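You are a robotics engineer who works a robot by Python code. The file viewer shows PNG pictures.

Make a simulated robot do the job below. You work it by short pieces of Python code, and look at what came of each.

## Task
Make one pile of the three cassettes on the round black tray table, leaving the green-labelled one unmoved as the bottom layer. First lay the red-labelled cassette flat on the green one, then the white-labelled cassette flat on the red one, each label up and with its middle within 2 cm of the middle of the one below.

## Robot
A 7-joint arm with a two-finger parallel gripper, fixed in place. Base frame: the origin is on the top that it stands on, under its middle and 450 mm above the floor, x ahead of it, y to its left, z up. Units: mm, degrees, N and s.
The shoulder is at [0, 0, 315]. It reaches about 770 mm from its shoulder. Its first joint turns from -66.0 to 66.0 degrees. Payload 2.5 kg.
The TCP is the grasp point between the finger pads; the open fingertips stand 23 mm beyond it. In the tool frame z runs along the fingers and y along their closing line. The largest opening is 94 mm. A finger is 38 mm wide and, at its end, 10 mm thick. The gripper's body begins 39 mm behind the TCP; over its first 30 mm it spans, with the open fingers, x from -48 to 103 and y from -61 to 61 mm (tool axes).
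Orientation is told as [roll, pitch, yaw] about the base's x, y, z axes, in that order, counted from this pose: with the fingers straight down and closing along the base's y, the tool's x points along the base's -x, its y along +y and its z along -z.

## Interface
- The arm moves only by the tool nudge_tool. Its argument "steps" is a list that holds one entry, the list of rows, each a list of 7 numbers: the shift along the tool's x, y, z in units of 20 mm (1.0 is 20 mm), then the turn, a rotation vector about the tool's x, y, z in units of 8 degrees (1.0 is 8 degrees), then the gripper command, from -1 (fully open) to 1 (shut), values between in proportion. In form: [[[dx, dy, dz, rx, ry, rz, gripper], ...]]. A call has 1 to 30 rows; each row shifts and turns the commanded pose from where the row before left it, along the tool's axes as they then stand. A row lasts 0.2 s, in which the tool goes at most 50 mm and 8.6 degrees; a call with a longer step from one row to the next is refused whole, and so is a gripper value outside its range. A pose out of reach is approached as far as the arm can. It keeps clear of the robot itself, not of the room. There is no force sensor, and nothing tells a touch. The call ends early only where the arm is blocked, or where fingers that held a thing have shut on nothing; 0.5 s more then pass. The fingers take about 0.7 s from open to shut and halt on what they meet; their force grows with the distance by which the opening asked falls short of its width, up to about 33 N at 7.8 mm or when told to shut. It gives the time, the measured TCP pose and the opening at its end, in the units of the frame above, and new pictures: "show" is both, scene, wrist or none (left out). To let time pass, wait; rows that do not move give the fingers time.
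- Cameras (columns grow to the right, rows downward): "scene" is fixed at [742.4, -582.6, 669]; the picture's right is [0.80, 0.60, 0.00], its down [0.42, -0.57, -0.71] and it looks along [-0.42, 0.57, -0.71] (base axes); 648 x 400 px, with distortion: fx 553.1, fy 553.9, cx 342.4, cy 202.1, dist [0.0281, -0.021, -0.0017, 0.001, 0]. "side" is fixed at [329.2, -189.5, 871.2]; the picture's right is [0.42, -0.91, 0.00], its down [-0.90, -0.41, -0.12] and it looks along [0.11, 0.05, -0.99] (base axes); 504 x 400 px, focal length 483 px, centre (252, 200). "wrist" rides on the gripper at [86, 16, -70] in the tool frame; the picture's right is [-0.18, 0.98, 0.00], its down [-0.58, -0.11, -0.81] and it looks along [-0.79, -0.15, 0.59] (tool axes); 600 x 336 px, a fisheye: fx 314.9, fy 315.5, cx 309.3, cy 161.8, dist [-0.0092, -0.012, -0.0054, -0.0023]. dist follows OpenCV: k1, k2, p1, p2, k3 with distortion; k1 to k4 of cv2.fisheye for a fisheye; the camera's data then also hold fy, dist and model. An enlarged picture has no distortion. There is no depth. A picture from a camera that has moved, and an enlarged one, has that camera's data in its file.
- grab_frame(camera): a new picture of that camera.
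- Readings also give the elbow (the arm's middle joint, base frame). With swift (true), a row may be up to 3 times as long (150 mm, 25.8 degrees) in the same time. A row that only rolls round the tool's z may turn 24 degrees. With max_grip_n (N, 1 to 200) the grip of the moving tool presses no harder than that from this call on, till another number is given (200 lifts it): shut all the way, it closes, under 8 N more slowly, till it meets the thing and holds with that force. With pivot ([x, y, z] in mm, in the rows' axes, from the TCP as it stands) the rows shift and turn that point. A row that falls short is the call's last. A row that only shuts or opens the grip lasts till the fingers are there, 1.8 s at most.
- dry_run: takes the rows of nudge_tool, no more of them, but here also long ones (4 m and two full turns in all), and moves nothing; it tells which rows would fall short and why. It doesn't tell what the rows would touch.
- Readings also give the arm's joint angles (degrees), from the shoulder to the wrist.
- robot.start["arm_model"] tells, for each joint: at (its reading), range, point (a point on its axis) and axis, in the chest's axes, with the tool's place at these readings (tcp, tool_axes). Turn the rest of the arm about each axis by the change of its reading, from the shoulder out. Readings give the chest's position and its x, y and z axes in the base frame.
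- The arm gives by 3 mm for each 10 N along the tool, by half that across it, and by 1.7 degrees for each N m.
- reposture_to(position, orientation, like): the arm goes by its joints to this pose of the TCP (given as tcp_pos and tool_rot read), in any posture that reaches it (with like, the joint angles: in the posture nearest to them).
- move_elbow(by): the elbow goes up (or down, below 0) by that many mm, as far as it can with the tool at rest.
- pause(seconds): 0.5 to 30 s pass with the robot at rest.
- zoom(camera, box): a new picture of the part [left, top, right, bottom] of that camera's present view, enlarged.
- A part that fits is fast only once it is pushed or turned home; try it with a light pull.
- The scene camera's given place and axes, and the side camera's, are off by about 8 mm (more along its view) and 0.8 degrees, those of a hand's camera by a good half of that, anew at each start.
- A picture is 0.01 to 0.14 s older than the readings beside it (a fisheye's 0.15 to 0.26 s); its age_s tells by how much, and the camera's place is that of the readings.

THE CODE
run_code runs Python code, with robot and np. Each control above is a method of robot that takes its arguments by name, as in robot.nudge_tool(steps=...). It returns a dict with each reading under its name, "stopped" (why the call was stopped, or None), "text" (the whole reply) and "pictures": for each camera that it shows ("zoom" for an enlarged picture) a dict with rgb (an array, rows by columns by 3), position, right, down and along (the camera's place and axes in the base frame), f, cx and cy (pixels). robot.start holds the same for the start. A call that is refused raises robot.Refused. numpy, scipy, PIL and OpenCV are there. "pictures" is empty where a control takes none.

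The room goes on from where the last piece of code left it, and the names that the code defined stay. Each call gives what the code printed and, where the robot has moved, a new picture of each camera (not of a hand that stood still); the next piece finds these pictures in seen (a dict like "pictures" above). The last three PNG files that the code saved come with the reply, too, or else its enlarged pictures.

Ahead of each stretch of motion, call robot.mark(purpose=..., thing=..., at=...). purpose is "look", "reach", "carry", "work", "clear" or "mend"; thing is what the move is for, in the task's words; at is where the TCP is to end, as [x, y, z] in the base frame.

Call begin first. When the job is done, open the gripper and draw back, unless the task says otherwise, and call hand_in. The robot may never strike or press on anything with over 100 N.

Request:
begin()

```text
The code runs in /workdir/runs/start0.
time_s: 0.0
tcp_pos: [317.0, -189.0, 269.2]
tool_rot: [0.0, -0.1, 0.1]
finger_gap: 93.8
joint angles: [31.0, 16.2, 0.2, 110.0, -0.1, 53.8, -30.7]
elbow: [94.6, -55.0, 592.5]
chest position: [0.8, 0.2, 315.0]
chest axes: [[1.0, 0.0, 0.0], [0.0, 1.0, 0.0], [0.0, 0.0, 1.0]]
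at 0 s; pictures: scene, wrist, side
```

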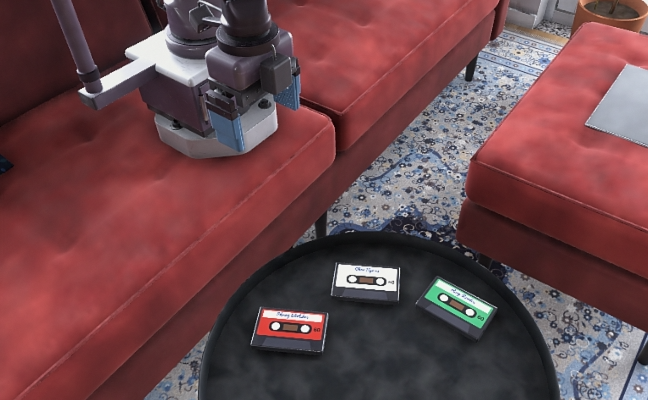

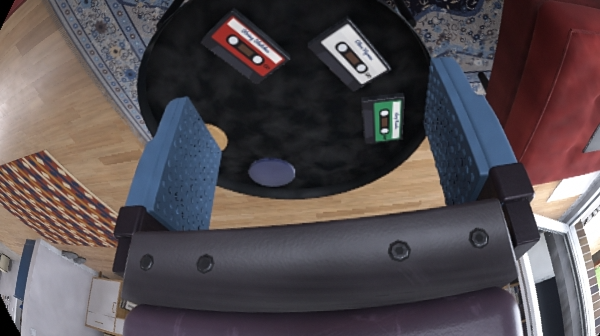

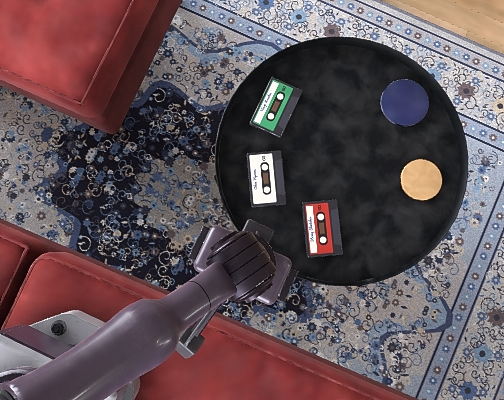

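```python
import json
print(robot.start.keys())
for k,v in robot.start.items():
    if k not in('pictures','text'): print(k,v)
for c,p in robot.start['pictures'].items():
    print(c,{k:(v if k!='rgb' else v.shape) for k,v in p.items()})
z1=robot.zoom(camera='side',box=[225,60,365,270])
z2=robot.zoom(camera='scene',box=[230,235,520,375])
for z in (z1,z2):
    print(z['text']); print({k:(v if k!='rgb' else v.shape) for k,v in z['pictures']['zoom'].items()})
```

```text
dict_keys(['stopped', 'text', 'time_s', 'tcp_pos', 'tool_rot', 'finger_gap', 'joint angles', 'elbow', 'chest position', 'chest axes', 'pictures', 'arm_model'])
stopped None
time_s 0.0
tcp_pos [317.0, -189.0, 269.2]
tool_rot [0.0, -0.1, 0.1]
finger_gap 93.8
joint angles [31.0, 16.2, 0.2, 110.0, -0.1, 53.8, -30.7]
elbow [94.6, -55.0, 592.5]
chest position [0.8, 0.2, 315.0]
chest axes [[1.0, 0.0, 0.0], [0.0, 1.0, 0.0], [0.0, 0.0, 1.0]]
arm_model {'at': [30.96, 16.19, 0.25, 110.01, -0.09, 53.8, -30.67], 'range': [[-64.0, 64.0], [-84.0, 118.0], [-147.0, 147.0], [2.0, 147.0], [-164.0, 164.0], [-115.0, 115.0], [-172.0, 172.0]], 'point': [[0.0, 0.0, -115.0], [0.0, 0.0, 0.0], [21.5, -12.9, 86.4], [94.3, -56.4, 280.5], [174.8, -104.3, 245.9], [316.4, -188.2, 125.4], [316.4, -188.2, 61.4]], 'axis': [[0.0, 0.0, -1.0], [0.5145, 0.8575, 0.0], [0.239, -0.1434, 0.9604], [0.511, 0.8596, 0.0012], [0.6941, -0.4117, -0.5905], [0.5102, 0.8601, -0.0001], [0.0, -0.0001, -1.0]], 'slides': [False, False, False, False, False, False, False], 'tcp': [316.4, -188.3, -45.6], 'tool_axes': [[-1.0, 0.0, 0.0], [0.0, 1.0, -0.0001], [0.0, -0.0001, -1.0]]}
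scene {'position': array([ 742.4, -582.6,  669. ]), 'right': array([0.8002, 0.5997, 0.    ]), 'down': array([ 0.424 , -0.5658, -0.7072]), 'along': array([-0.4241,  0.5659, -0.707 ]), 'f': 553.1, 'cx': 342.4, 'cy': 202.1, 'fy': 553.9, 'dist': array([ 0.0281, -0.021 , -0.0017,  0.001 ,  0.    ]), 'model': 'radial', 'age_s': 0.119, 'rgb': (400, 648, 3)}
wrist {'position': array([ 230. , -173.2,  339.3]), 'right': array([ 1.839e-01,  9.829e-01, -5.000e-04]), 'down': array([ 0.5834, -0.1088,  0.8049]), 'along': array([ 0.7911, -0.1484, -0.5934]), 'f': 314.9, 'cx': 309.3, 'cy': 161.8, 'fy': 315.5, 'dist': array([-0.0092, -0.012 , -0.0054, -0.0023]), 'model': 'fisheye', 'age_s': 0.173, 'rgb': (336, 600, 3)}
side {'position': array([ 329.2, -189.5,  871.2]), 'right': array([ 0.4159, -0.9094,  0.    ]), 'down': array([-0.9025, -0.4127, -0.1234]), 'along': array([ 0.1122,  0.0513, -0.9924]), 'f': 482.9, 'cx': 252.0, 'cy': 200.0, 'age_s': 0.085, 'rgb': (400, 504, 3)}
1.90 times; it has an f, cx and cy of its own
{'position': array([ 329.2, -189.5,  871.2]), 'right': array([ 0.4159, -0.9094,  0.    ]), 'down': array([-0.9025, -0.4127, -0.1234]), 'along': array([ 0.1122,  0.0513, -0.9924]), 'f': 919.9, 'cx': 170.1, 'cy': 266.7, 'age_s': 0.085, 'rgb': (400, 504, 3)}
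2.24 times; it has an f, cx and cy of its own
{'position': array([ 742.4, -582.6,  669. ]), 'right': array([0.8002, 0.5997, 0.    ]), 'down': array([ 0.424 , -0.5658, -0.7072]), 'along': array([-0.4241,  0.5659, -0.707 ]), 'f': 1238.8, 'cx': 251.6, 'cy': -31.1, 'age_s': 0.119, 'rgb': (398, 648, 3)}
at 0 s; pictures: 002_zoom.png, 003_zoom.png
```

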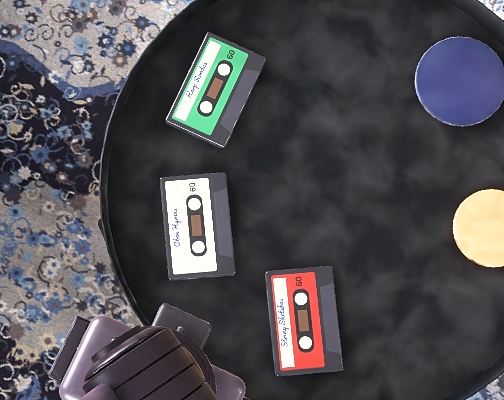

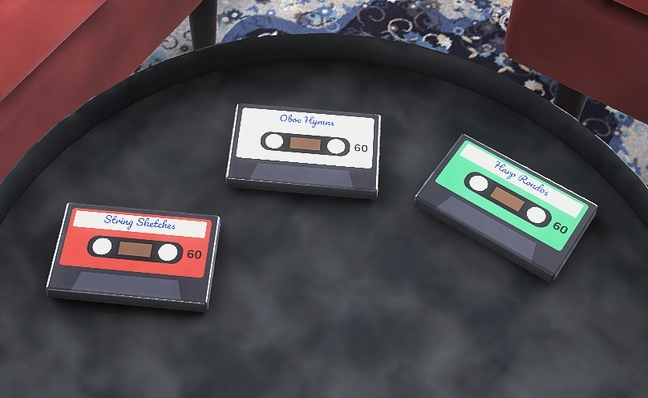

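```python
from PIL import Image
Z={}
boxes={'g':[232,70,320,140],'w':[222,143,310,213],'r':[278,193,366,263]}
for k,b in boxes.items():
    Z['side',k]=robot.zoom(camera='side',box=b)['pictures']['zoom']
    Image.fromarray(Z['side',k]['rgb']).resize((1008,800),Image.BICUBIC).save(f'side_{k}.png')
    print({kk:(v if kk!='rgb' else v.shape) for kk,v in Z['side',k].items()})
```

```text
{'position': array([ 329.2, -189.5,  871.2]), 'right': array([ 0.4159, -0.9094,  0.    ]), 'down': array([-0.9025, -0.4127, -0.1234]), 'along': array([ 0.1122,  0.0513, -0.9924]), 'f': 2759.6, 'cx': 114.9, 'cy': 742.9, 'age_s': 0.085, 'rgb': (400, 504, 3)}
{'position': array([ 329.2, -189.5,  871.2]), 'right': array([ 0.4159, -0.9094,  0.    ]), 'down': array([-0.9025, -0.4127, -0.1234]), 'along': array([ 0.1122,  0.0513, -0.9924]), 'f': 2759.6, 'cx': 172.0, 'cy': 325.7, 'age_s': 0.085, 'rgb': (400, 504, 3)}
{'position': array([ 329.2, -189.5,  871.2]), 'right': array([ 0.4159, -0.9094,  0.    ]), 'down': array([-0.9025, -0.4127, -0.1234]), 'along': array([ 0.1122,  0.0513, -0.9924]), 'f': 2759.6, 'cx': -148.0, 'cy': 40.0, 'age_s': 0.085, 'rgb': (400, 504, 3)}
at 0 s; pictures: side_g.png, side_w.png, side_r.png
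```

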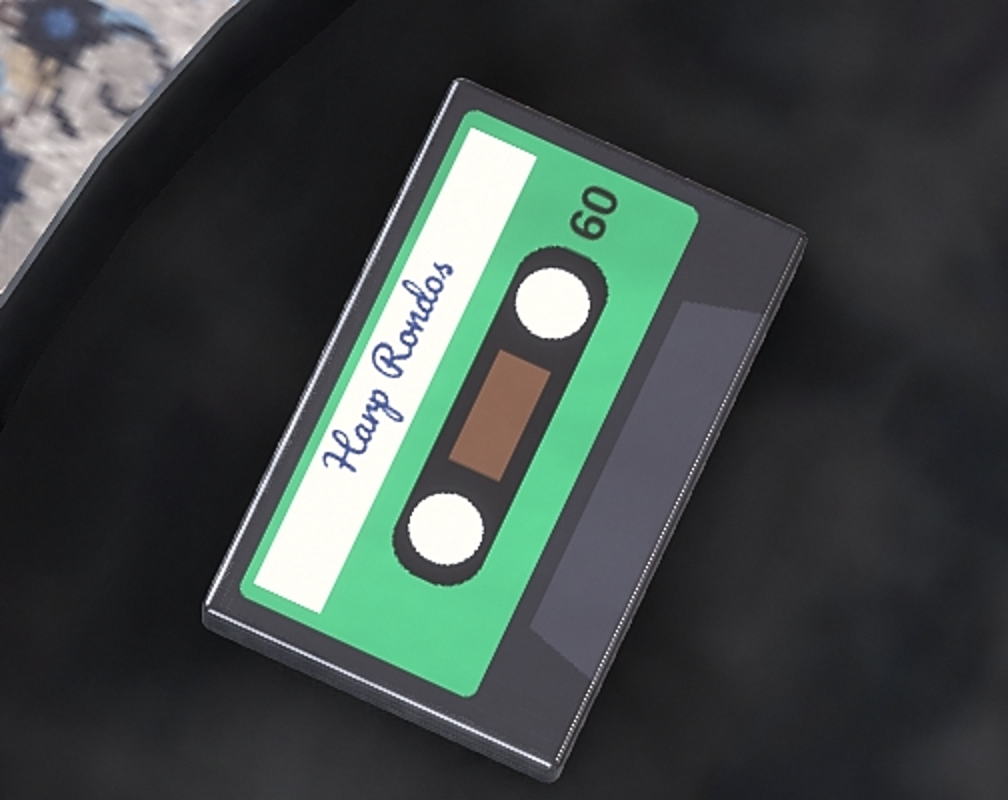

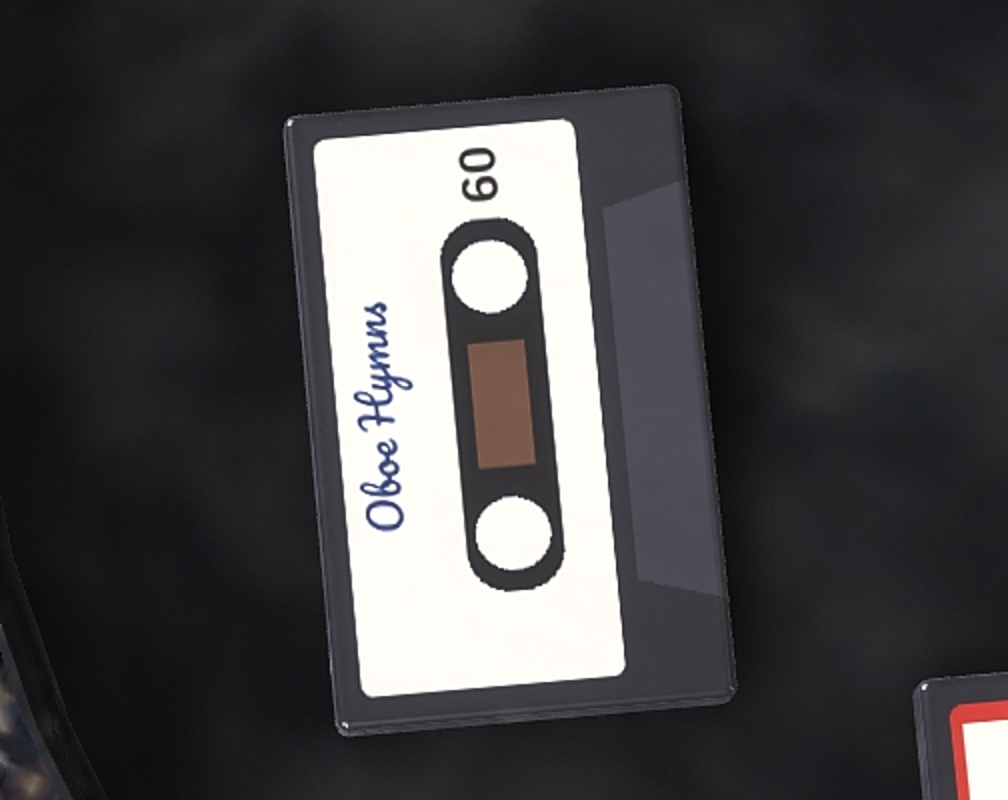

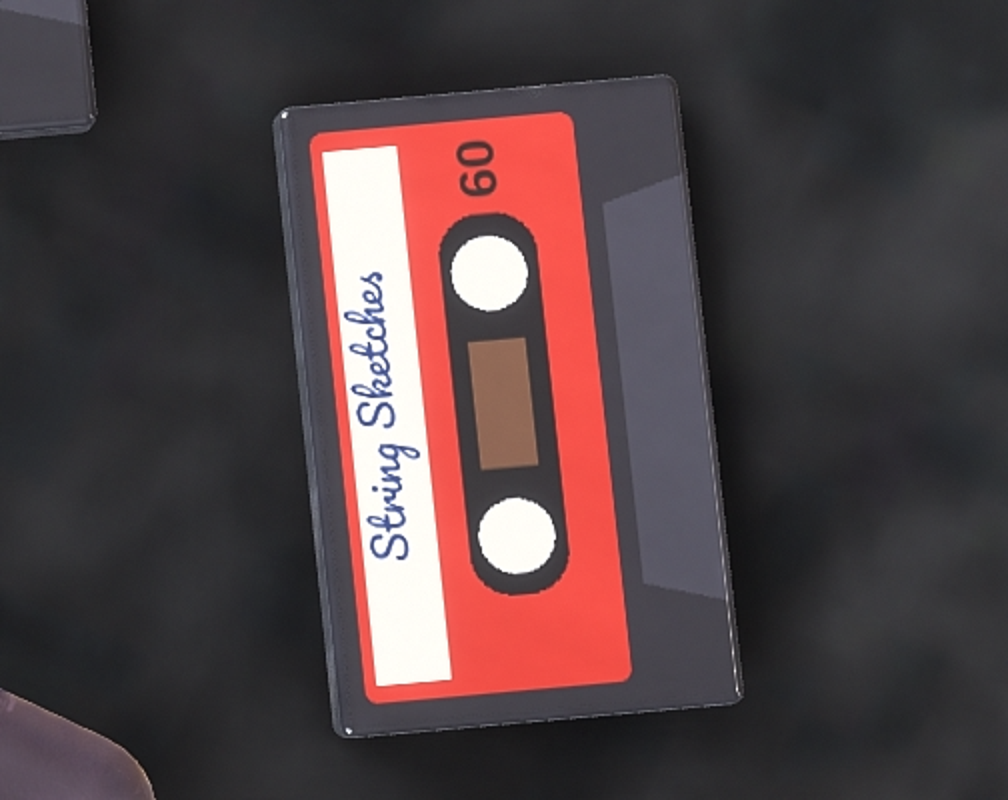

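```python
boxes={'g':[400,272,512,342],'w':[310,248,422,318],'r':[234,296,346,366]}
for k,b in boxes.items():
    Z['scene',k]=robot.zoom(camera='scene',box=b)['pictures']['zoom']
    im=Image.fromarray(Z['scene',k]['rgb']); im.resize((im.width*2,im.height*2),Image.BICUBIC).save(f'scene_{k}.png')
    print({kk:(v if kk!='rgb' else v.shape) for kk,v in Z['scene',k].items()})
```

```text
{'position': array([ 742.4, -582.6,  669. ]), 'right': array([0.8002, 0.5997, 0.    ]), 'down': array([ 0.424 , -0.5658, -0.7072]), 'along': array([-0.4241,  0.5659, -0.707 ]), 'f': 3151.3, 'cx': -321.4, 'cy': -397.4, 'age_s': 0.119, 'rgb': (398, 648, 3)}
{'position': array([ 742.4, -582.6,  669. ]), 'right': array([0.8002, 0.5997, 0.    ]), 'down': array([ 0.424 , -0.5658, -0.7072]), 'along': array([-0.4241,  0.5659, -0.707 ]), 'f': 3147.5, 'cx': 189.9, 'cy': -261.0, 'age_s': 0.119, 'rgb': (398, 648, 3)}
{'position': array([ 742.4, -582.6,  669. ]), 'right': array([0.8002, 0.5997, 0.    ]), 'down': array([ 0.424 , -0.5658, -0.7072]), 'along': array([-0.4241,  0.5659, -0.707 ]), 'f': 3155.2, 'cx': 622.7, 'cy': -535.1, 'age_s': 0.119, 'rgb': (398, 648, 3)}
at 0 s; pictures: scene_g.png, scene_w.png, scene_r.png
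```

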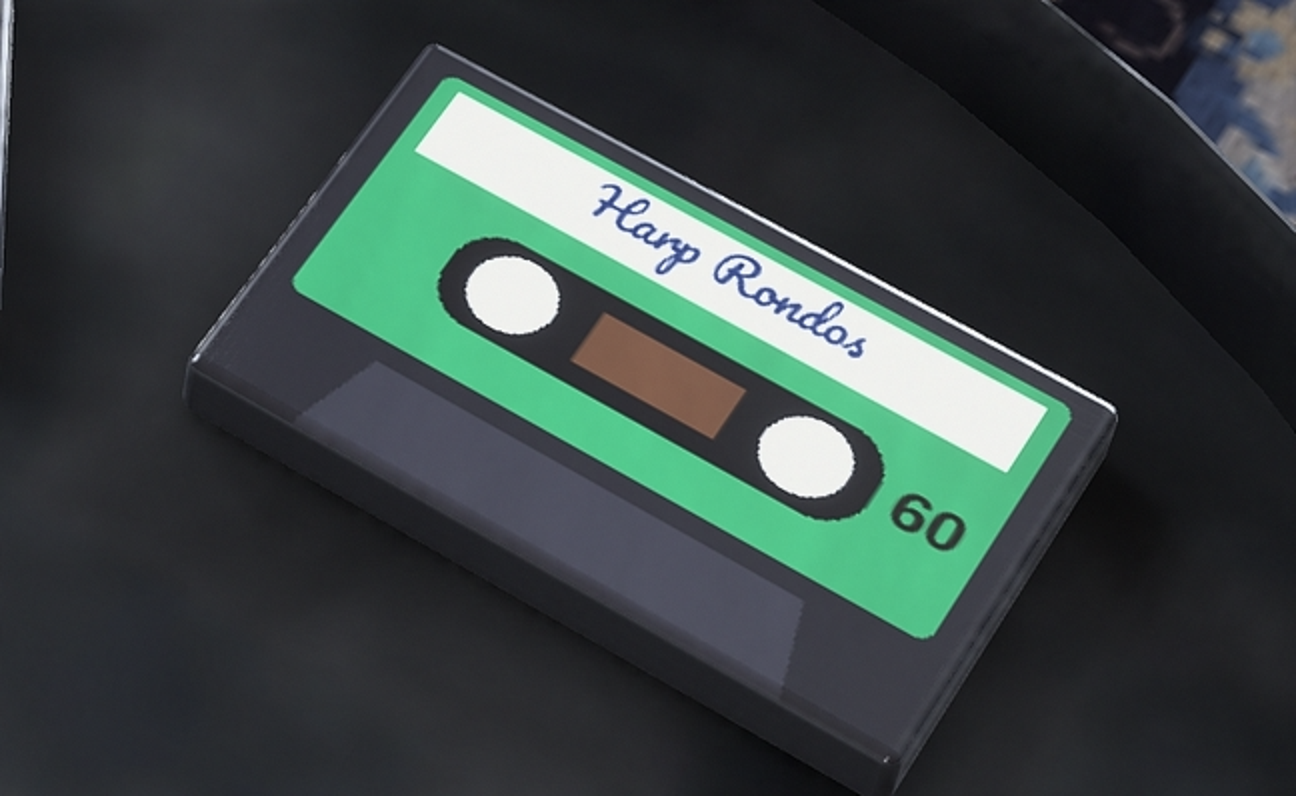

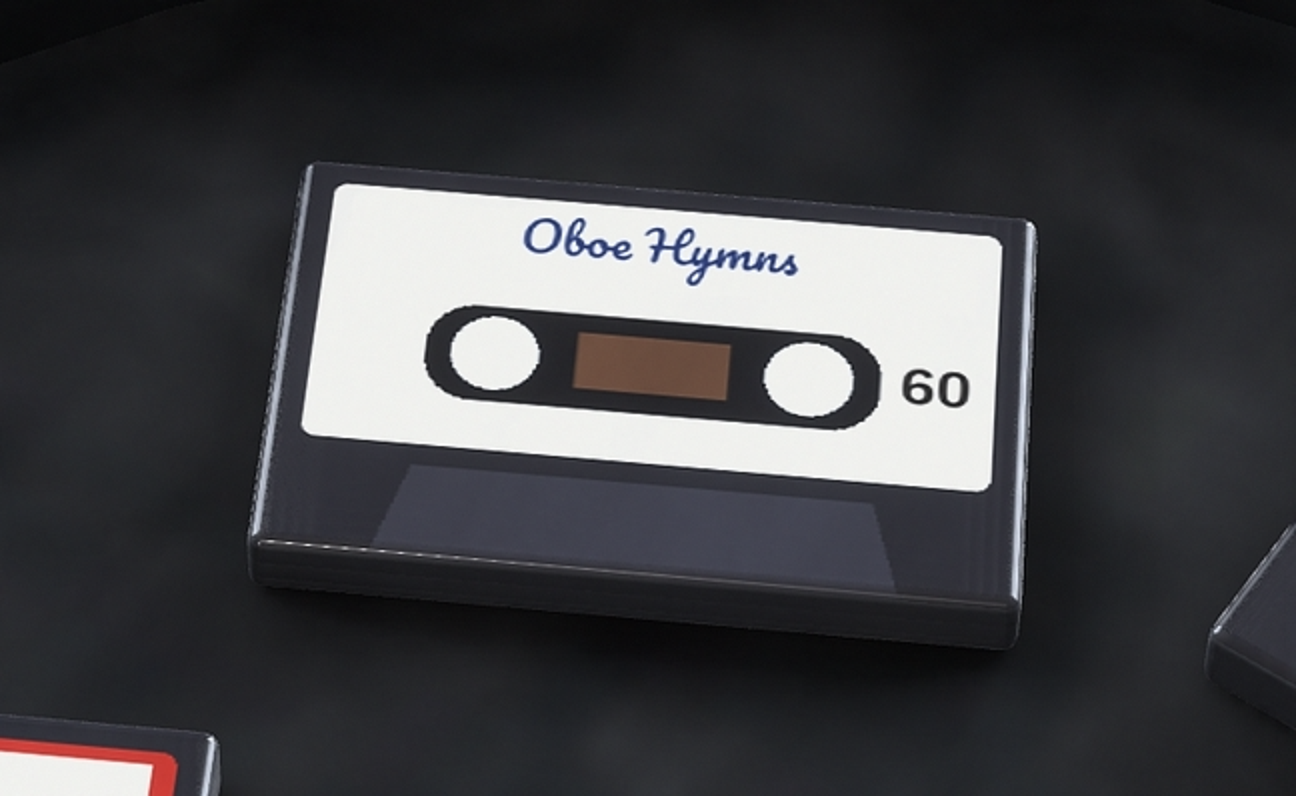

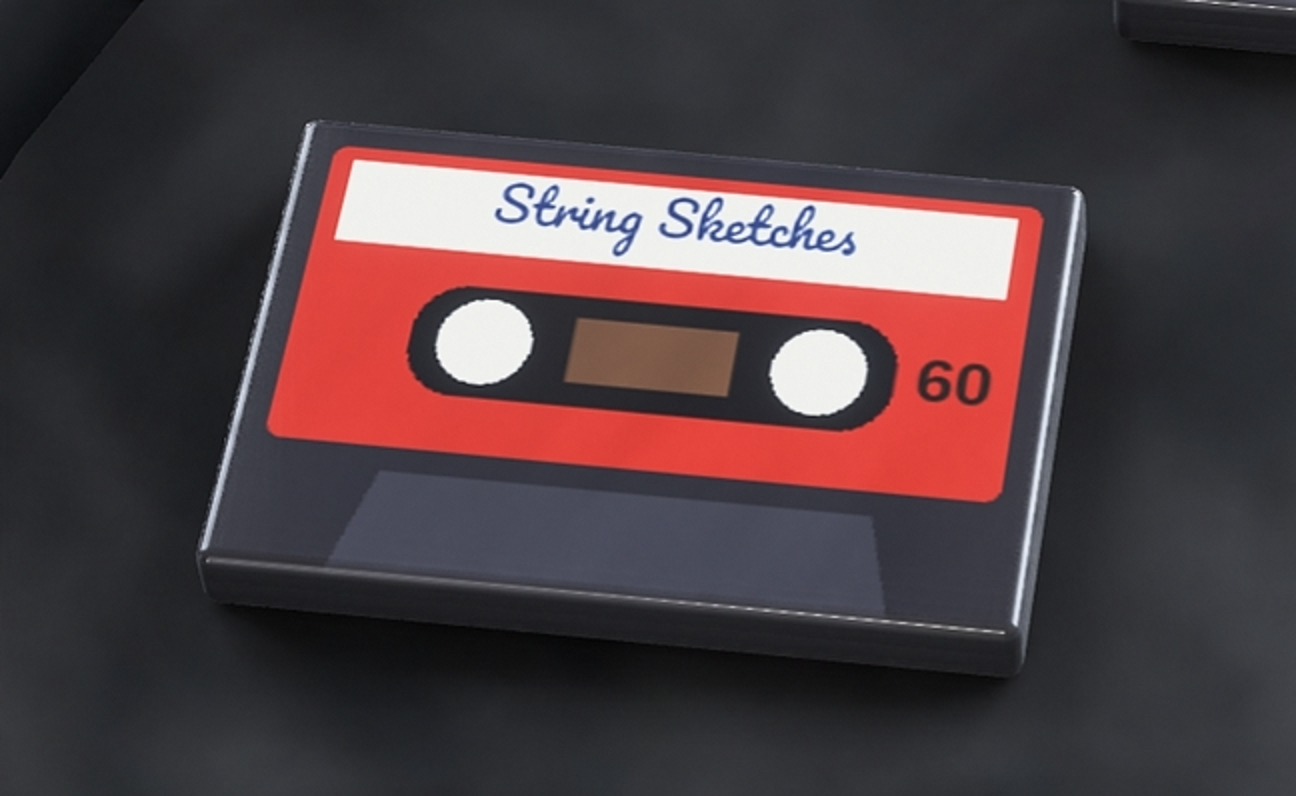

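```python
boxes={'g':[325,86,441,151],'w':[275,12,425,96],'r':[172,5,322,89]}
for k,b in boxes.items():
    Z['wrist',k]=robot.zoom(camera='wrist',box=b)['pictures']['zoom']
    im=Image.fromarray(Z['wrist',k]['rgb']); im.resize((im.width*2,im.height*2),Image.BICUBIC).save(f'wrist_{k}.png')
    print({kk:(v if kk!='rgb' else v.shape) for kk,v in Z['wrist',k].items()})
```

```text
{'position': array([ 230. , -173.2,  339.3]), 'right': array([ 1.839e-01,  9.829e-01, -5.000e-04]), 'down': array([ 0.5834, -0.1088,  0.8049]), 'along': array([ 0.7911, -0.1484, -0.5934]), 'f': 1480.7, 'cx': -74.2, 'cy': 519.1, 'age_s': 0.173, 'rgb': (600, 600, 3)}
{'position': array([ 230. , -173.2,  339.3]), 'right': array([ 1.839e-01,  9.829e-01, -5.000e-04]), 'down': array([ 0.5834, -0.1088,  0.8049]), 'along': array([ 0.7911, -0.1484, -0.5934]), 'f': 1109.9, 'cx': 131.7, 'cy': 720.3, 'age_s': 0.173, 'rgb': (600, 600, 3)}
{'position': array([ 230. , -173.2,  339.3]), 'right': array([ 1.839e-01,  9.829e-01, -5.000e-04]), 'down': array([ 0.5834, -0.1088,  0.8049]), 'along': array([ 0.7911, -0.1484, -0.5934]), 'f': 1067.6, 'cx': 552.6, 'cy': 740.2, 'age_s': 0.173, 'rgb': (600, 600, 3)}
at 0 s; pictures: wrist_g.png, wrist_w.png, wrist_r.png
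```

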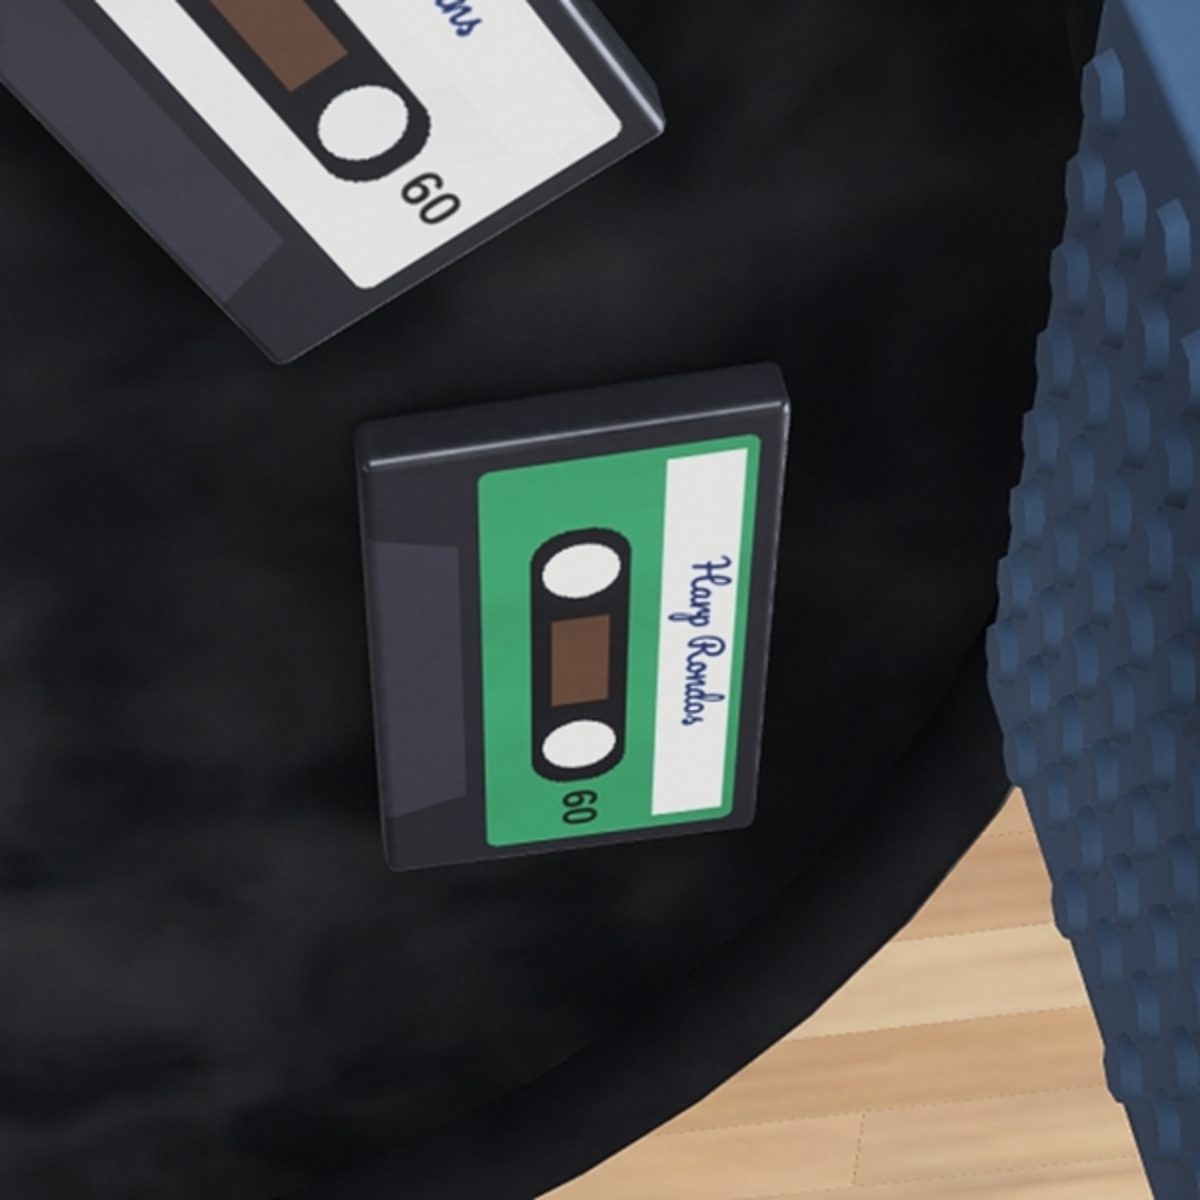

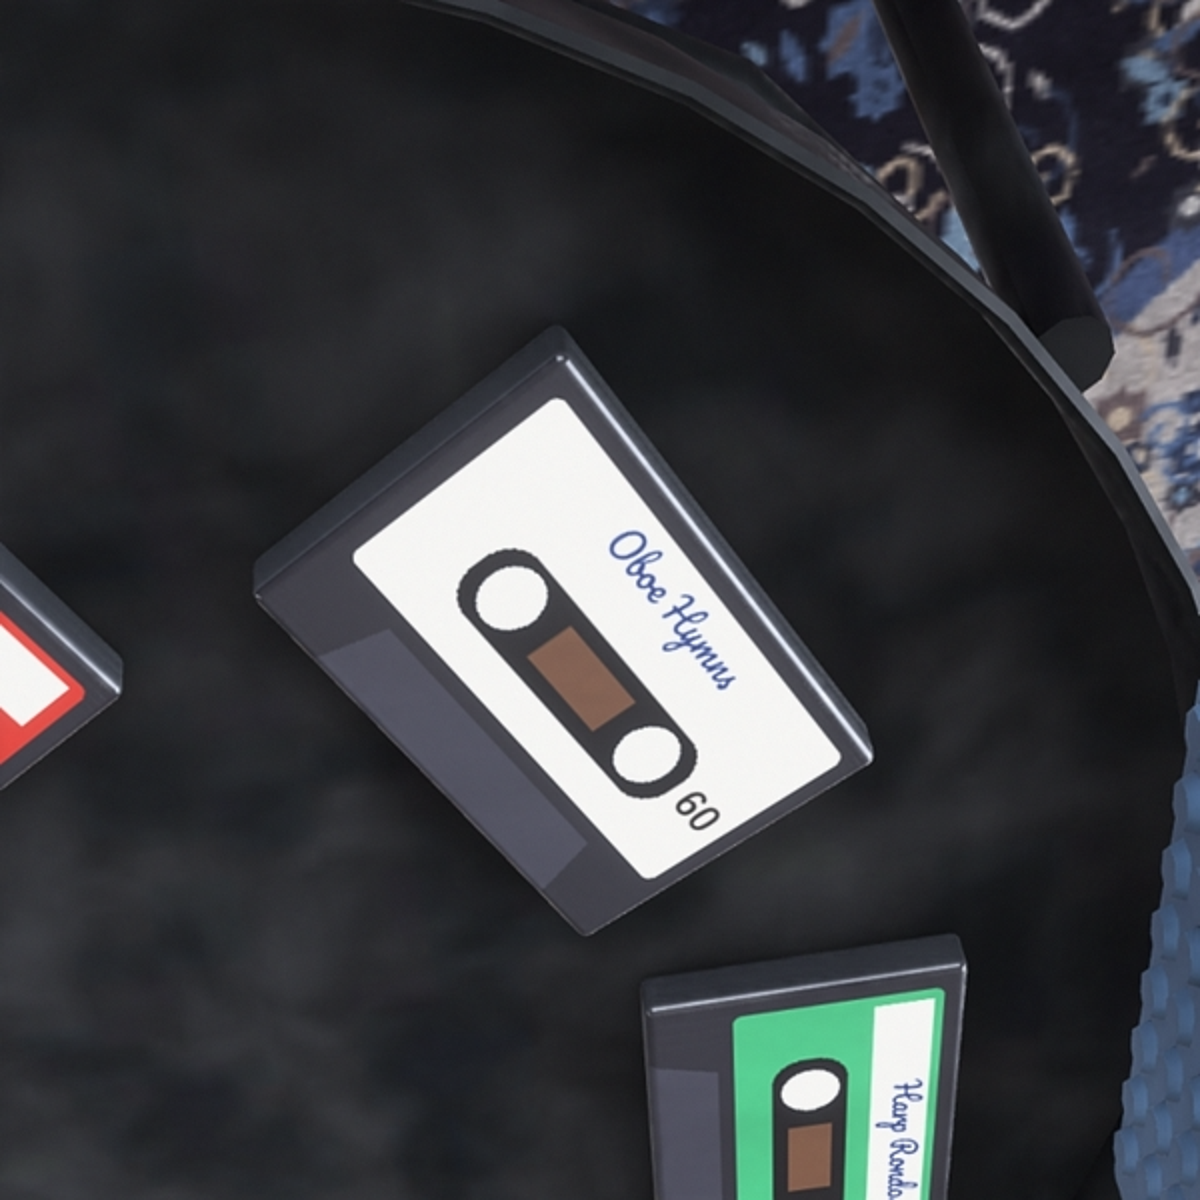

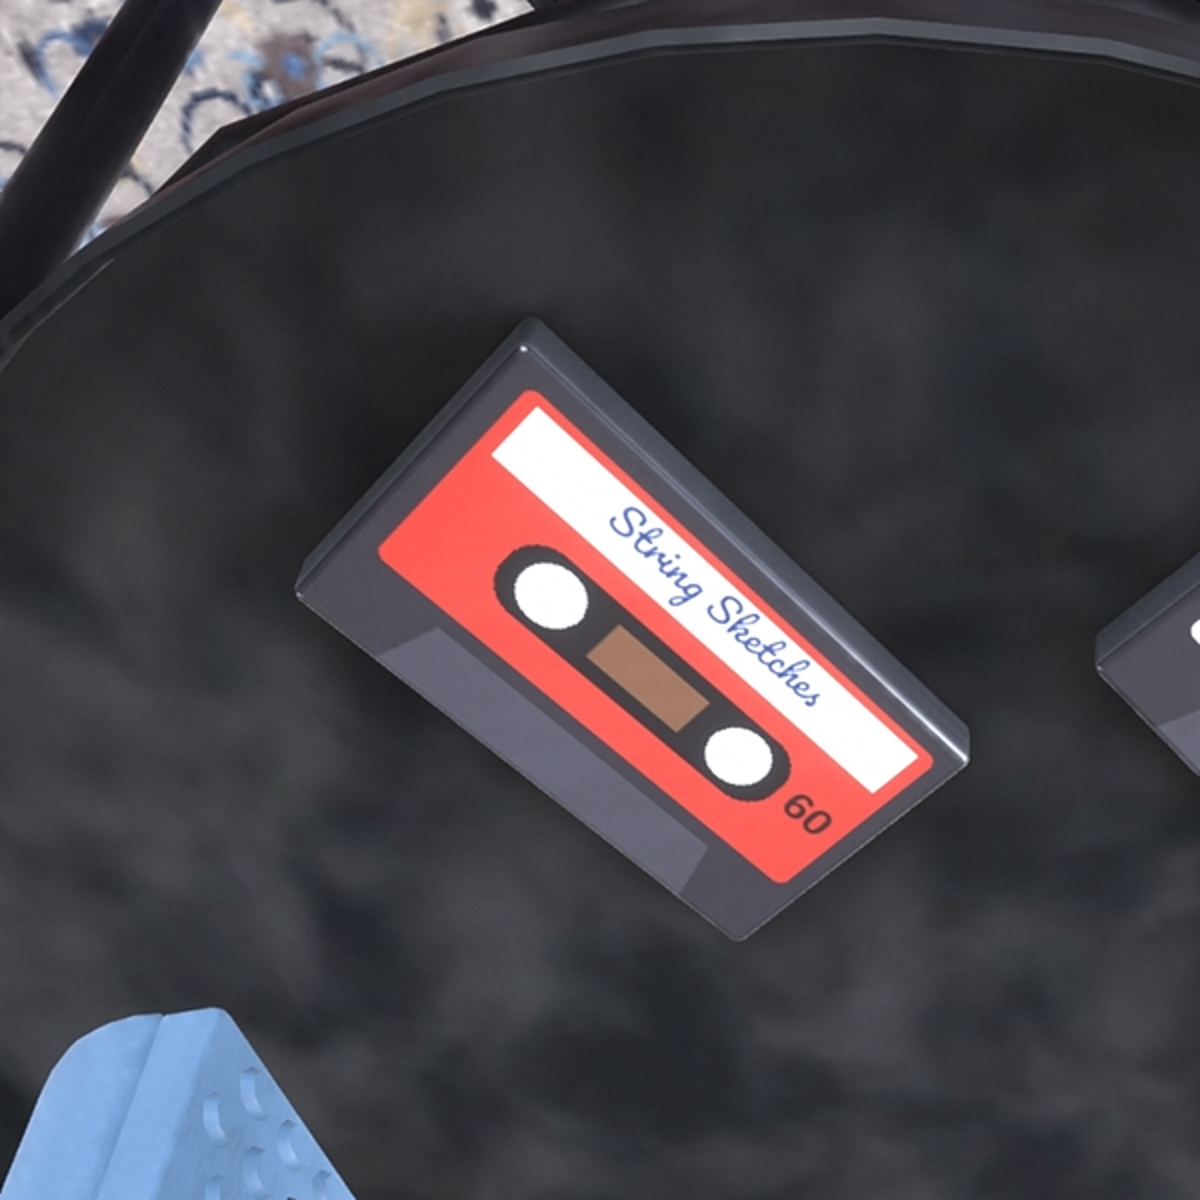

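```python
import cv2
from scipy import ndimage as ndi
from scipy.optimize import least_squares
from scipy.spatial.transform import Rotation as Rot
def hub(p,uv2,scale=2):
    rgb=p['rgb'].astype(float); g=rgb.min(2)
    u,v=int(uv2[0]/scale),int(uv2[1]/scale)
    hi=g[v-2:v+3,u-2:u+3].mean()
    lab,n=ndi.label(g>(hi+45)/2)
    m=lab==lab[v,u]
    ys,xs=np.nonzero(m)
    return np.array([xs.mean(),ys.mean()]),m.sum()
seeds={('side','g'):[(446,528),(553,303)],('side','w'):[(513,533),(489,276)],('side','r'):[(516,536),(489,273)],
('scene','g'):[(512,294),(806,456)],('scene','w'):[(495,352),(808,379)],('scene','r'):[(484,342),(818,372)],
('wrist','g'):[(581,570),(579,744)],('wrist','w'):[(511,597),(647,755)],('wrist','r'):[(551,595),(738,757)]}
H={}
for k,s in seeds.items():
    H[k]=[]
    for uv in s:
        c,n=hub(Z[k],uv); H[k].append(c)
        print(k,c*2,n)
def ray(p,uv):
    d=p['along']+p['right']*(uv[0]-p['cx'])/p['f']+p['down']*(uv[1]-p['cy'])/p.get('fy',p['f'])
    return p['position'],d/np.linalg.norm(d)
def tri(rays):
    A=np.zeros((3,3));b=np.zeros(3)
    for o,d in rays:
        M=np.eye(3)-np.outer(d,d);A+=M;b+=M@o
    x=np.linalg.solve(A,b)
    return x,[round(np.linalg.norm(np.cross(x-o,d)),1) for o,d in rays]
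np.set_printoptions(precision=2,suppress=True)
for k in 'gwr':
    P=[]
    for i in (0,1):
        for cams in (('side','scene','wrist'),('side','scene'),('scene','wrist')):
            x,r=tri([ray(Z[c,k],H[c,k][i]+0.5) for c in cams]); print(k,i,cams,x,r)
            if len(cams)==3:P.append(x)
    print(np.linalg.norm(P[0]-P[1]))
```

```text
('side', 'g') [444.99043977 527.94263862] 1046
('side', 'g') [551.63070943 302.56948494] 1029
('side', 'w') [512.48345588 532.54963235] 1088
('side', 'w') [488.55917987 275.56197577] 1073
('side', 'r') [515.95621716 535.05429072] 1142
('side', 'r') [488.35314996 272.108252  ] 1127
('scene', 'g') [511.75211268 294.36619718] 1420
('scene', 'g') [805.05812417 455.99207398] 1514
('scene', 'w') [493.86918834 352.22537431] 1269
('scene', 'w') [807.99844961 378.70387597] 1290
('scene', 'r') [483.08920774 340.97691828] 1603
('scene', 'r') [817.95953403 371.59656652] 1631
('wrist', 'g') [580.41344956 569.70610212] 803
('wrist', 'g') [578.11746522 743.07882535] 647
('wrist', 'w') [510.69487751 597.10244989] 898
('wrist', 'w') [645.90136986 753.4       ] 730
('wrist', 'r') [550.31769723 595.10234542] 938
('wrist', 'r') [737.46002621 755.53604194] 763
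g 0 ('side', 'scene', 'wrist') [ 580.73 -116.71    1.82] [np.float64(6.2), np.float64(2.6), np.float64(4.6)]
g 0 ('side', 'scene') [ 580.99 -114.18    1.85] [np.float64(4.2), np.float64(4.2)]
g 0 ('scene', 'wrist') [ 578.29 -120.21    3.25] [np.float64(1.4), np.float64(1.4)]
g 1 ('side', 'scene', 'wrist') [ 622.17 -116.7     2.22] [np.float64(6.1), np.float64(2.5), np.float64(4.6)]
g 1 ('side', 'scene') [ 622.46 -114.32    2.72] [np.float64(4.0), np.float64(4.0)]
g 1 ('scene', 'wrist') [ 619.57 -120.      3.47] [np.float64(1.6), np.float64(1.6)]
41.4376779394284
w 0 ('side', 'scene', 'wrist') [ 453.37 -167.46    0.6 ] [np.float64(6.8), np.float64(2.5), np.float64(4.7)]
w 0 ('side', 'scene') [ 453.26 -164.19   -1.85] [np.float64(4.4), np.float64(4.4)]
w 0 ('scene', 'wrist') [ 451.91 -171.28    2.39] [np.float64(1.0), np.float64(1.0)]
w 1 ('side', 'scene', 'wrist') [ 489.34 -146.54    0.91] [np.float64(6.6), np.float64(2.6), np.float64(4.6)]
w 1 ('side', 'scene') [ 489.38 -143.5    -0.72] [np.float64(4.4), np.float64(4.4)]
w 1 ('scene', 'wrist') [ 487.54 -150.31    2.66] [np.float64(1.0), np.float64(1.0)]
41.61029058145549
r 0 ('side', 'scene', 'wrist') [ 413.62 -297.8     1.58] [np.float64(7.1), np.float64(1.6), np.float64(5.8)]
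r 0 ('side', 'scene') [ 413.21 -294.18   -4.98] [np.float64(3.6), np.float64(3.6)]
r 0 ('scene', 'wrist') [ 413.44 -301.73    2.9 ] [np.float64(2.0), np.float64(2.0)]
r 1 ('side', 'scene', 'wrist') [ 449.64 -276.88    1.74] [np.float64(6.8), np.float64(1.4), np.float64(5.5)]
r 1 ('side', 'scene') [ 449.5  -273.29   -3.82] [np.float64(3.5), np.float64(3.5)]
r 1 ('scene', 'wrist') [ 449.21 -280.6     3.11] [np.float64(1.8), np.float64(1.8)]
41.65252393054669
at 0 s; pictures: none, as the robot has not moved
```

```python
def onplane(p,uv,z):
    o,d=ray(p,uv); return o+d*(z-o[2])/d[2]
def proj(p,X):
    d=np.asarray(X)-p['position']
    return np.array([p['cx']+p['f']*(d@p['right'])/(d@p['along']),p['cy']+p.get('fy',p['f'])*(d@p['down'])/(d@p['along'])]).T
# rectify in cassette frame
def rect(p,hubs,z=2,s=8):
    A=onplane(p,hubs[0]+.5,z);B=onplane(p,hubs[1]+.5,z)
    c=(A+B)/2; ex=(B-A)/np.linalg.norm(B-A); ey=np.cross([0,0,1],ex)
    xs=np.arange(-65*s,65*s)/s; ys=-np.arange(-45*s,50*s)/s
    X=c+xs[None,:,None]*ex+ys[:,None,None]*ey
    uv=proj(p,X.reshape(-1,3)).reshape(len(ys),len(xs),2).astype(np.float32)-.5
    im=cv2.remap(p['rgb'],uv[...,0],uv[...,1],cv2.INTER_CUBIC)
    im=(255*(im/255.)**0.6).astype(np.uint8)
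    for x in range(-60,61,10):
        cv2.line(im,((x+65)*s,0),((x+65)*s,15),(255,255,0),1);cv2.putText(im,str(x),((x+65)*s-10,30),0,0.4,(255,255,0))
    for y in range(-40,41,10):
        cv2.line(im,(0,(45-y)*s),(15,(45-y)*s),(255,255,0),1);cv2.putText(im,str(y),(18,(45-y)*s+4),0,0.4,(255,255,0))
    print(np.linalg.norm(B-A))
    return im
Image.fromarray(rect(Z['side','r'],H['side','r'])).save('a.png')
Image.fromarray(rect(Z['scene','r'],H['scene','r'])).save('b.png')
zg=robot.zoom(camera='scene',box=[175,60,335,160])['pictures']['zoom']
im=Image.fromarray(zg['rgb']); im.resize((im.width*2,im.height*2),Image.BICUBIC).save('c.png')
print({kk:(v if kk!='rgb' else v.shape) for kk,v in zg.items()})
T=np.array(robot.start['tcp_pos'])
for sy in(-1,1):
  for sx in(-1,1):
    for t in (47,57):
        print(sx,sy,t,proj(zg,T+[19*sx,t*sy,-23])*2)
```

```text
41.59864127454667
41.33680070149944
{'position': array([ 742.4, -582.6,  669. ]), 'right': array([0.8, 0.6, 0. ]), 'down': array([ 0.42, -0.57, -0.71]), 'along': array([-0.42,  0.57, -0.71]), 'f': 2208.6, 'cx': 672.3, 'cy': 564.9, 'age_s': 0.119, 'rgb': (398, 648, 3)}
-1 -1 47 [389.77 577.09]
-1 -1 57 [342.72 609.35]
1 -1 47 [567.97 670.38]
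1 -1 57 [521.29 704.22]
-1 1 47 [796.7  298.12]
-1 1 57 [836.56 270.79]
1 1 47 [970.84 378.28]
1 1 57 [1010.23  349.72]
at 0 s; pictures: a.png, b.png, c.png
```

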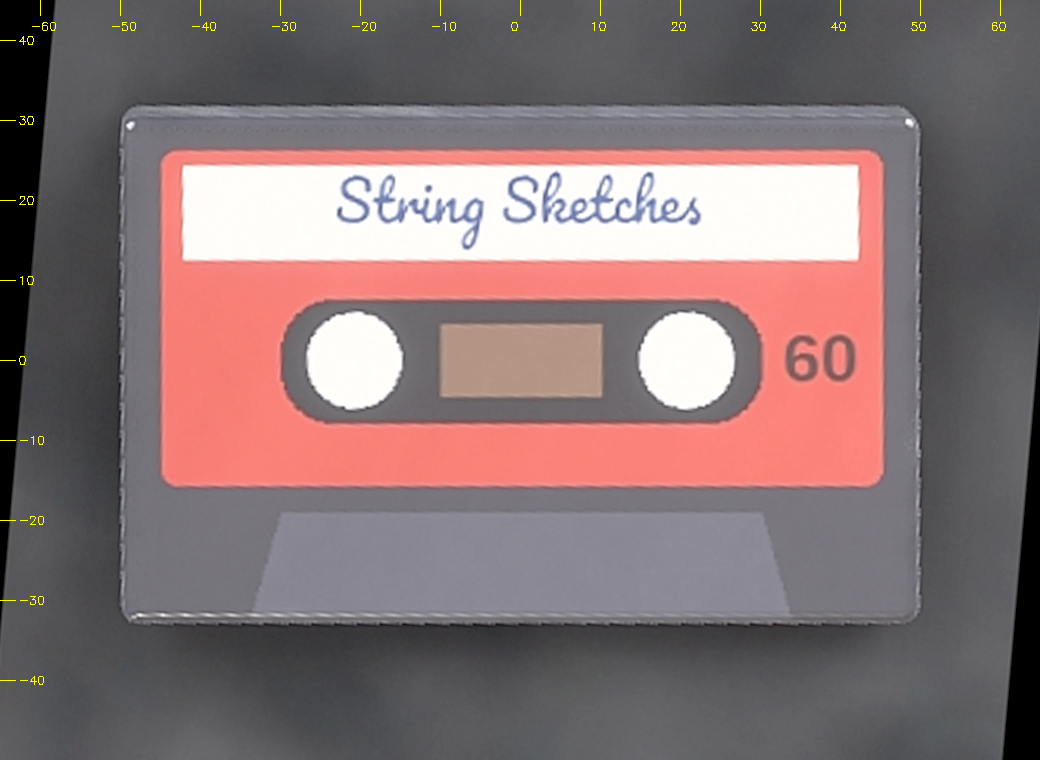

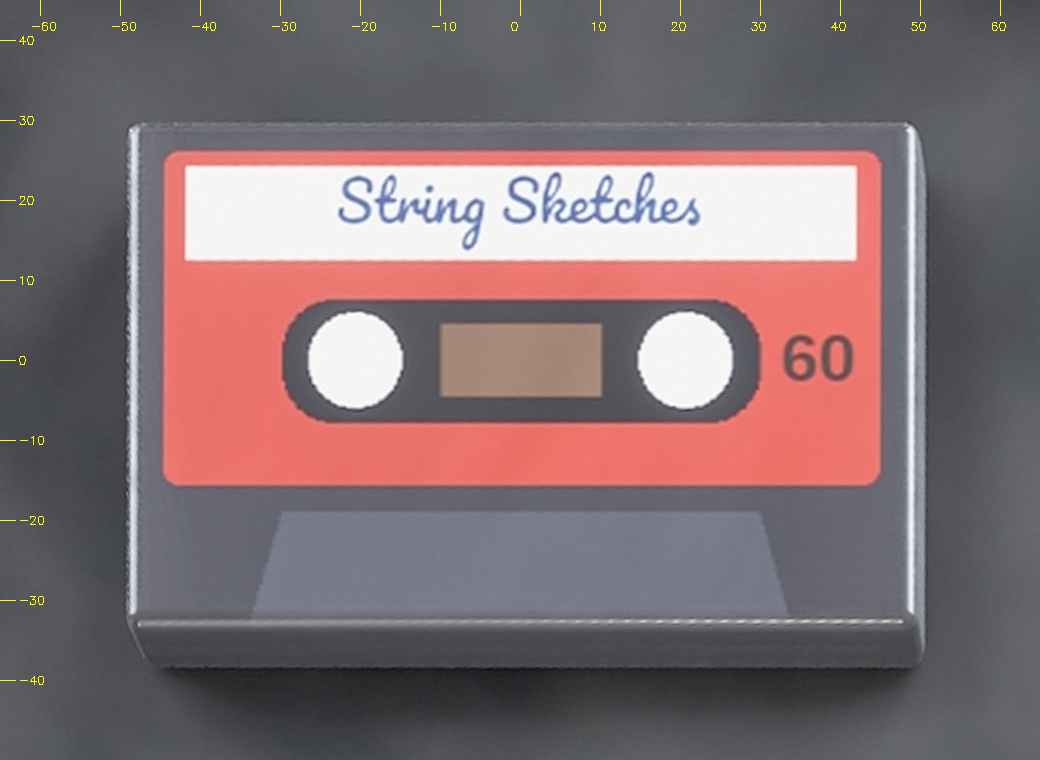

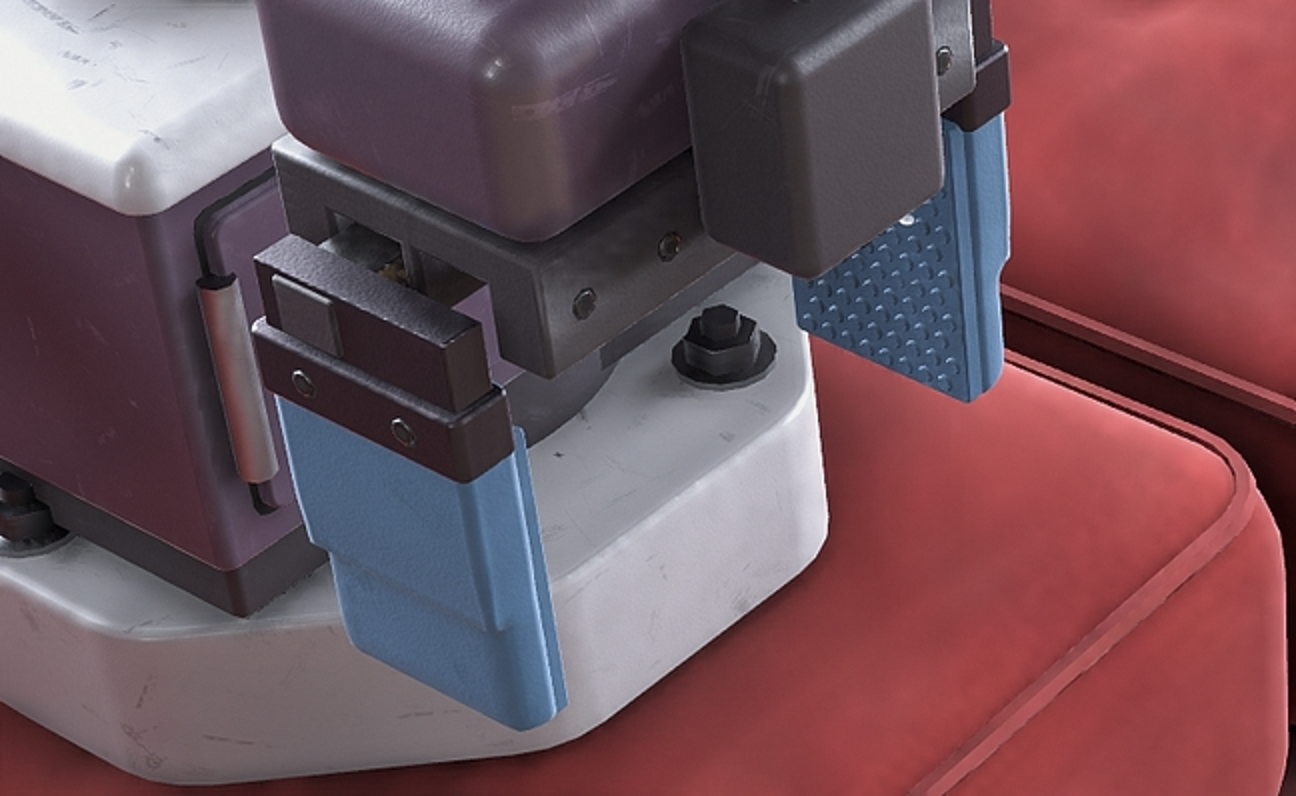

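```python
R0=np.diag([-1.,1,-1])
def Rtool(rpy): return Rot.from_euler('xyz',rpy,degrees=True).as_matrix()@R0
def camfix(p,e):
    C=np.stack([p['right'],p['down'],p['along']],1)
    C2=C@Rot.from_rotvec(np.radians(e[3:])).as_matrix()
    q=dict(p); q['position']=p['position']+C@e[:3]; q['right'],q['down'],q['along']=C2.T
    return q
OBS=[] # (cam, pic, key, local xy index, uv)
for (c,k),h in H.items():
    for i in(0,1): OBS.append((c,Z[c,k],k,i,h[i]+.5,0))
FIX=[('scene',zg,T+[19,47,-23],np.array([968,403])/2),('scene',zg,T+[-19,47,-23],np.array([800,327])/2),('scene',zg,T+[19,-47,-23],np.array([567,703])/2)]
ci={'side':0,'scene':1,'wrist':2}
def bundle(dprior=None):
    keys=['g','w','r']
    ns=max(o[5] for o in OBS)+1
    def res(x):
        r=[]
        for c,p,k,i,uv,s in OBS:
            e=x[6*ci[c]:6*ci[c]+6].copy()
            if c=='wrist': e+=x[29+6*s:35+6*s]
            j=20+3*keys.index(k); th=np.radians(x[j+2])
            X=np.array([x[j],x[j+1],x[18]])+(i-.5)*x[19]*np.array([np.cos(th),np.sin(th),0])
            r+=list((proj(camfix(p,e),X)-uv)/0.5)
        for c,p,X,uv in FIX:
            r+=list((proj(camfix(p,x[6*ci[c]:6*ci[c]+6]),X)-uv)/3)
        r+=list(x[:18]/np.array([5,5,8,.5,.5,.5]*2+[2.7,2.7,4,.27,.27,.27]))
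        r+=list(x[29:]/np.array([.4,.4,.4,.1,.1,.1]*ns))
        if dprior: r.append((x[19]-dprior)/.05)
        return np.array(r)
    x0=np.r_[np.zeros(18),2,41.5,601,-118,0,471,-158,30,431,-289,30,np.zeros(6*ns)]
    s=least_squares(res,x0); sd=np.sqrt(np.diag(np.linalg.inv(s.jac.T@s.jac)))
    print('cost',2*s.cost);print(s.x[:18].reshape(3,6));print('z,d',s.x[18:20],sd[18:20]);print(s.x[20:29].reshape(3,3),sd[20:29])
    return s.x
x=bundle()
def centre(x,k):
    j=20+3*'gwr'.index(k); th=np.radians(x[j+2])
    return np.array([x[j]+1.5*np.sin(th),x[j+1]-1.5*np.cos(th),x[18]]),x[j+2]
cur={'p':np.array(robot.start['tcp_pos']),'R':Rtool([0,0,0])}
def mkrows(poses):
    p,R=cur['p'].copy(),cur['R'].copy(); rows=[]
    for q,yaw,g in poses:
        R2=Rtool([0,0,yaw])
        rows.append([*map(float,R.T@(np.array(q)-p)/20),*map(float,np.degrees(Rot.from_matrix(R.T@R2).as_rotvec())/8),float(g)])
        p,R=np.array(q,float),R2
    return rows,p,R
def go(poses,**kw):
    rows,p,R=mkrows(poses)
    r=robot.nudge_tool(steps=[rows],**kw); cur['p'],cur['R']=p,R
    print('cmd',p,'|',r['text']); return r
def ease(t): return t*t*(3-2*t)
def bez(P,t):
    P=[np.array(a,float) for a in P]
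    while len(P)>1: P=[a+(b-a)*t for a,b in zip(P,P[1:])]
    return P[0]
cr,yr=centre(x,'r'); print(cr,yr)
tgt=np.r_[cr[:2],62]
n=9
poses=[(bez([cur['p'],np.r_[cr[:2],170],tgt],ease(i/n)),yr*ease(i/n),-1) for i in range(1,n+1)]
rows,_,_=mkrows(poses); print(np.array(rows)); print(robot.dry_run(steps=[rows])['text'])
```

```text
cost 12.570090224661081
[[ 1.16  0.99  1.98 -0.47  0.34 -0.69]
 [-1.99 -1.64 -0.95  0.17  0.11  0.48]
 [-0.69 -0.79  0.74 -0.24  0.31  0.34]]
z,d [ 7.09 41.25] [3.24 0.34]
[[ 597.43 -119.36    0.23]
 [ 468.23 -159.68   30.25]
 [ 429.35 -288.7    30.27]] [2.18 2.52 0.27 1.65 2.12 0.29 1.66 1.8  0.28]
[ 430.11 -289.99    7.09] 30.273277211655877
[[-0.38 -0.34  0.34  0.    0.   -0.13 -1.  ]
 [-0.94 -0.87  0.92  0.    0.   -0.35 -1.  ]
 [-1.14 -1.16  1.34  0.    0.   -0.5  -1.  ]
 [-1.03 -1.21  1.61  0.    0.   -0.6  -1.  ]
 [-0.73 -1.02  1.72  0.    0.   -0.63 -1.  ]
 [-0.41 -0.7   1.66  0.    0.   -0.6  -1.  ]
 [-0.17 -0.35  1.41  0.    0.   -0.5  -1.  ]
 [-0.04 -0.1   0.99  0.    0.   -0.35 -1.  ]
 [-0.   -0.01  0.37  0.    0.   -0.13 -1.  ]]
every row is in reach
at 0 s; pictures: scene, wrist, side
```

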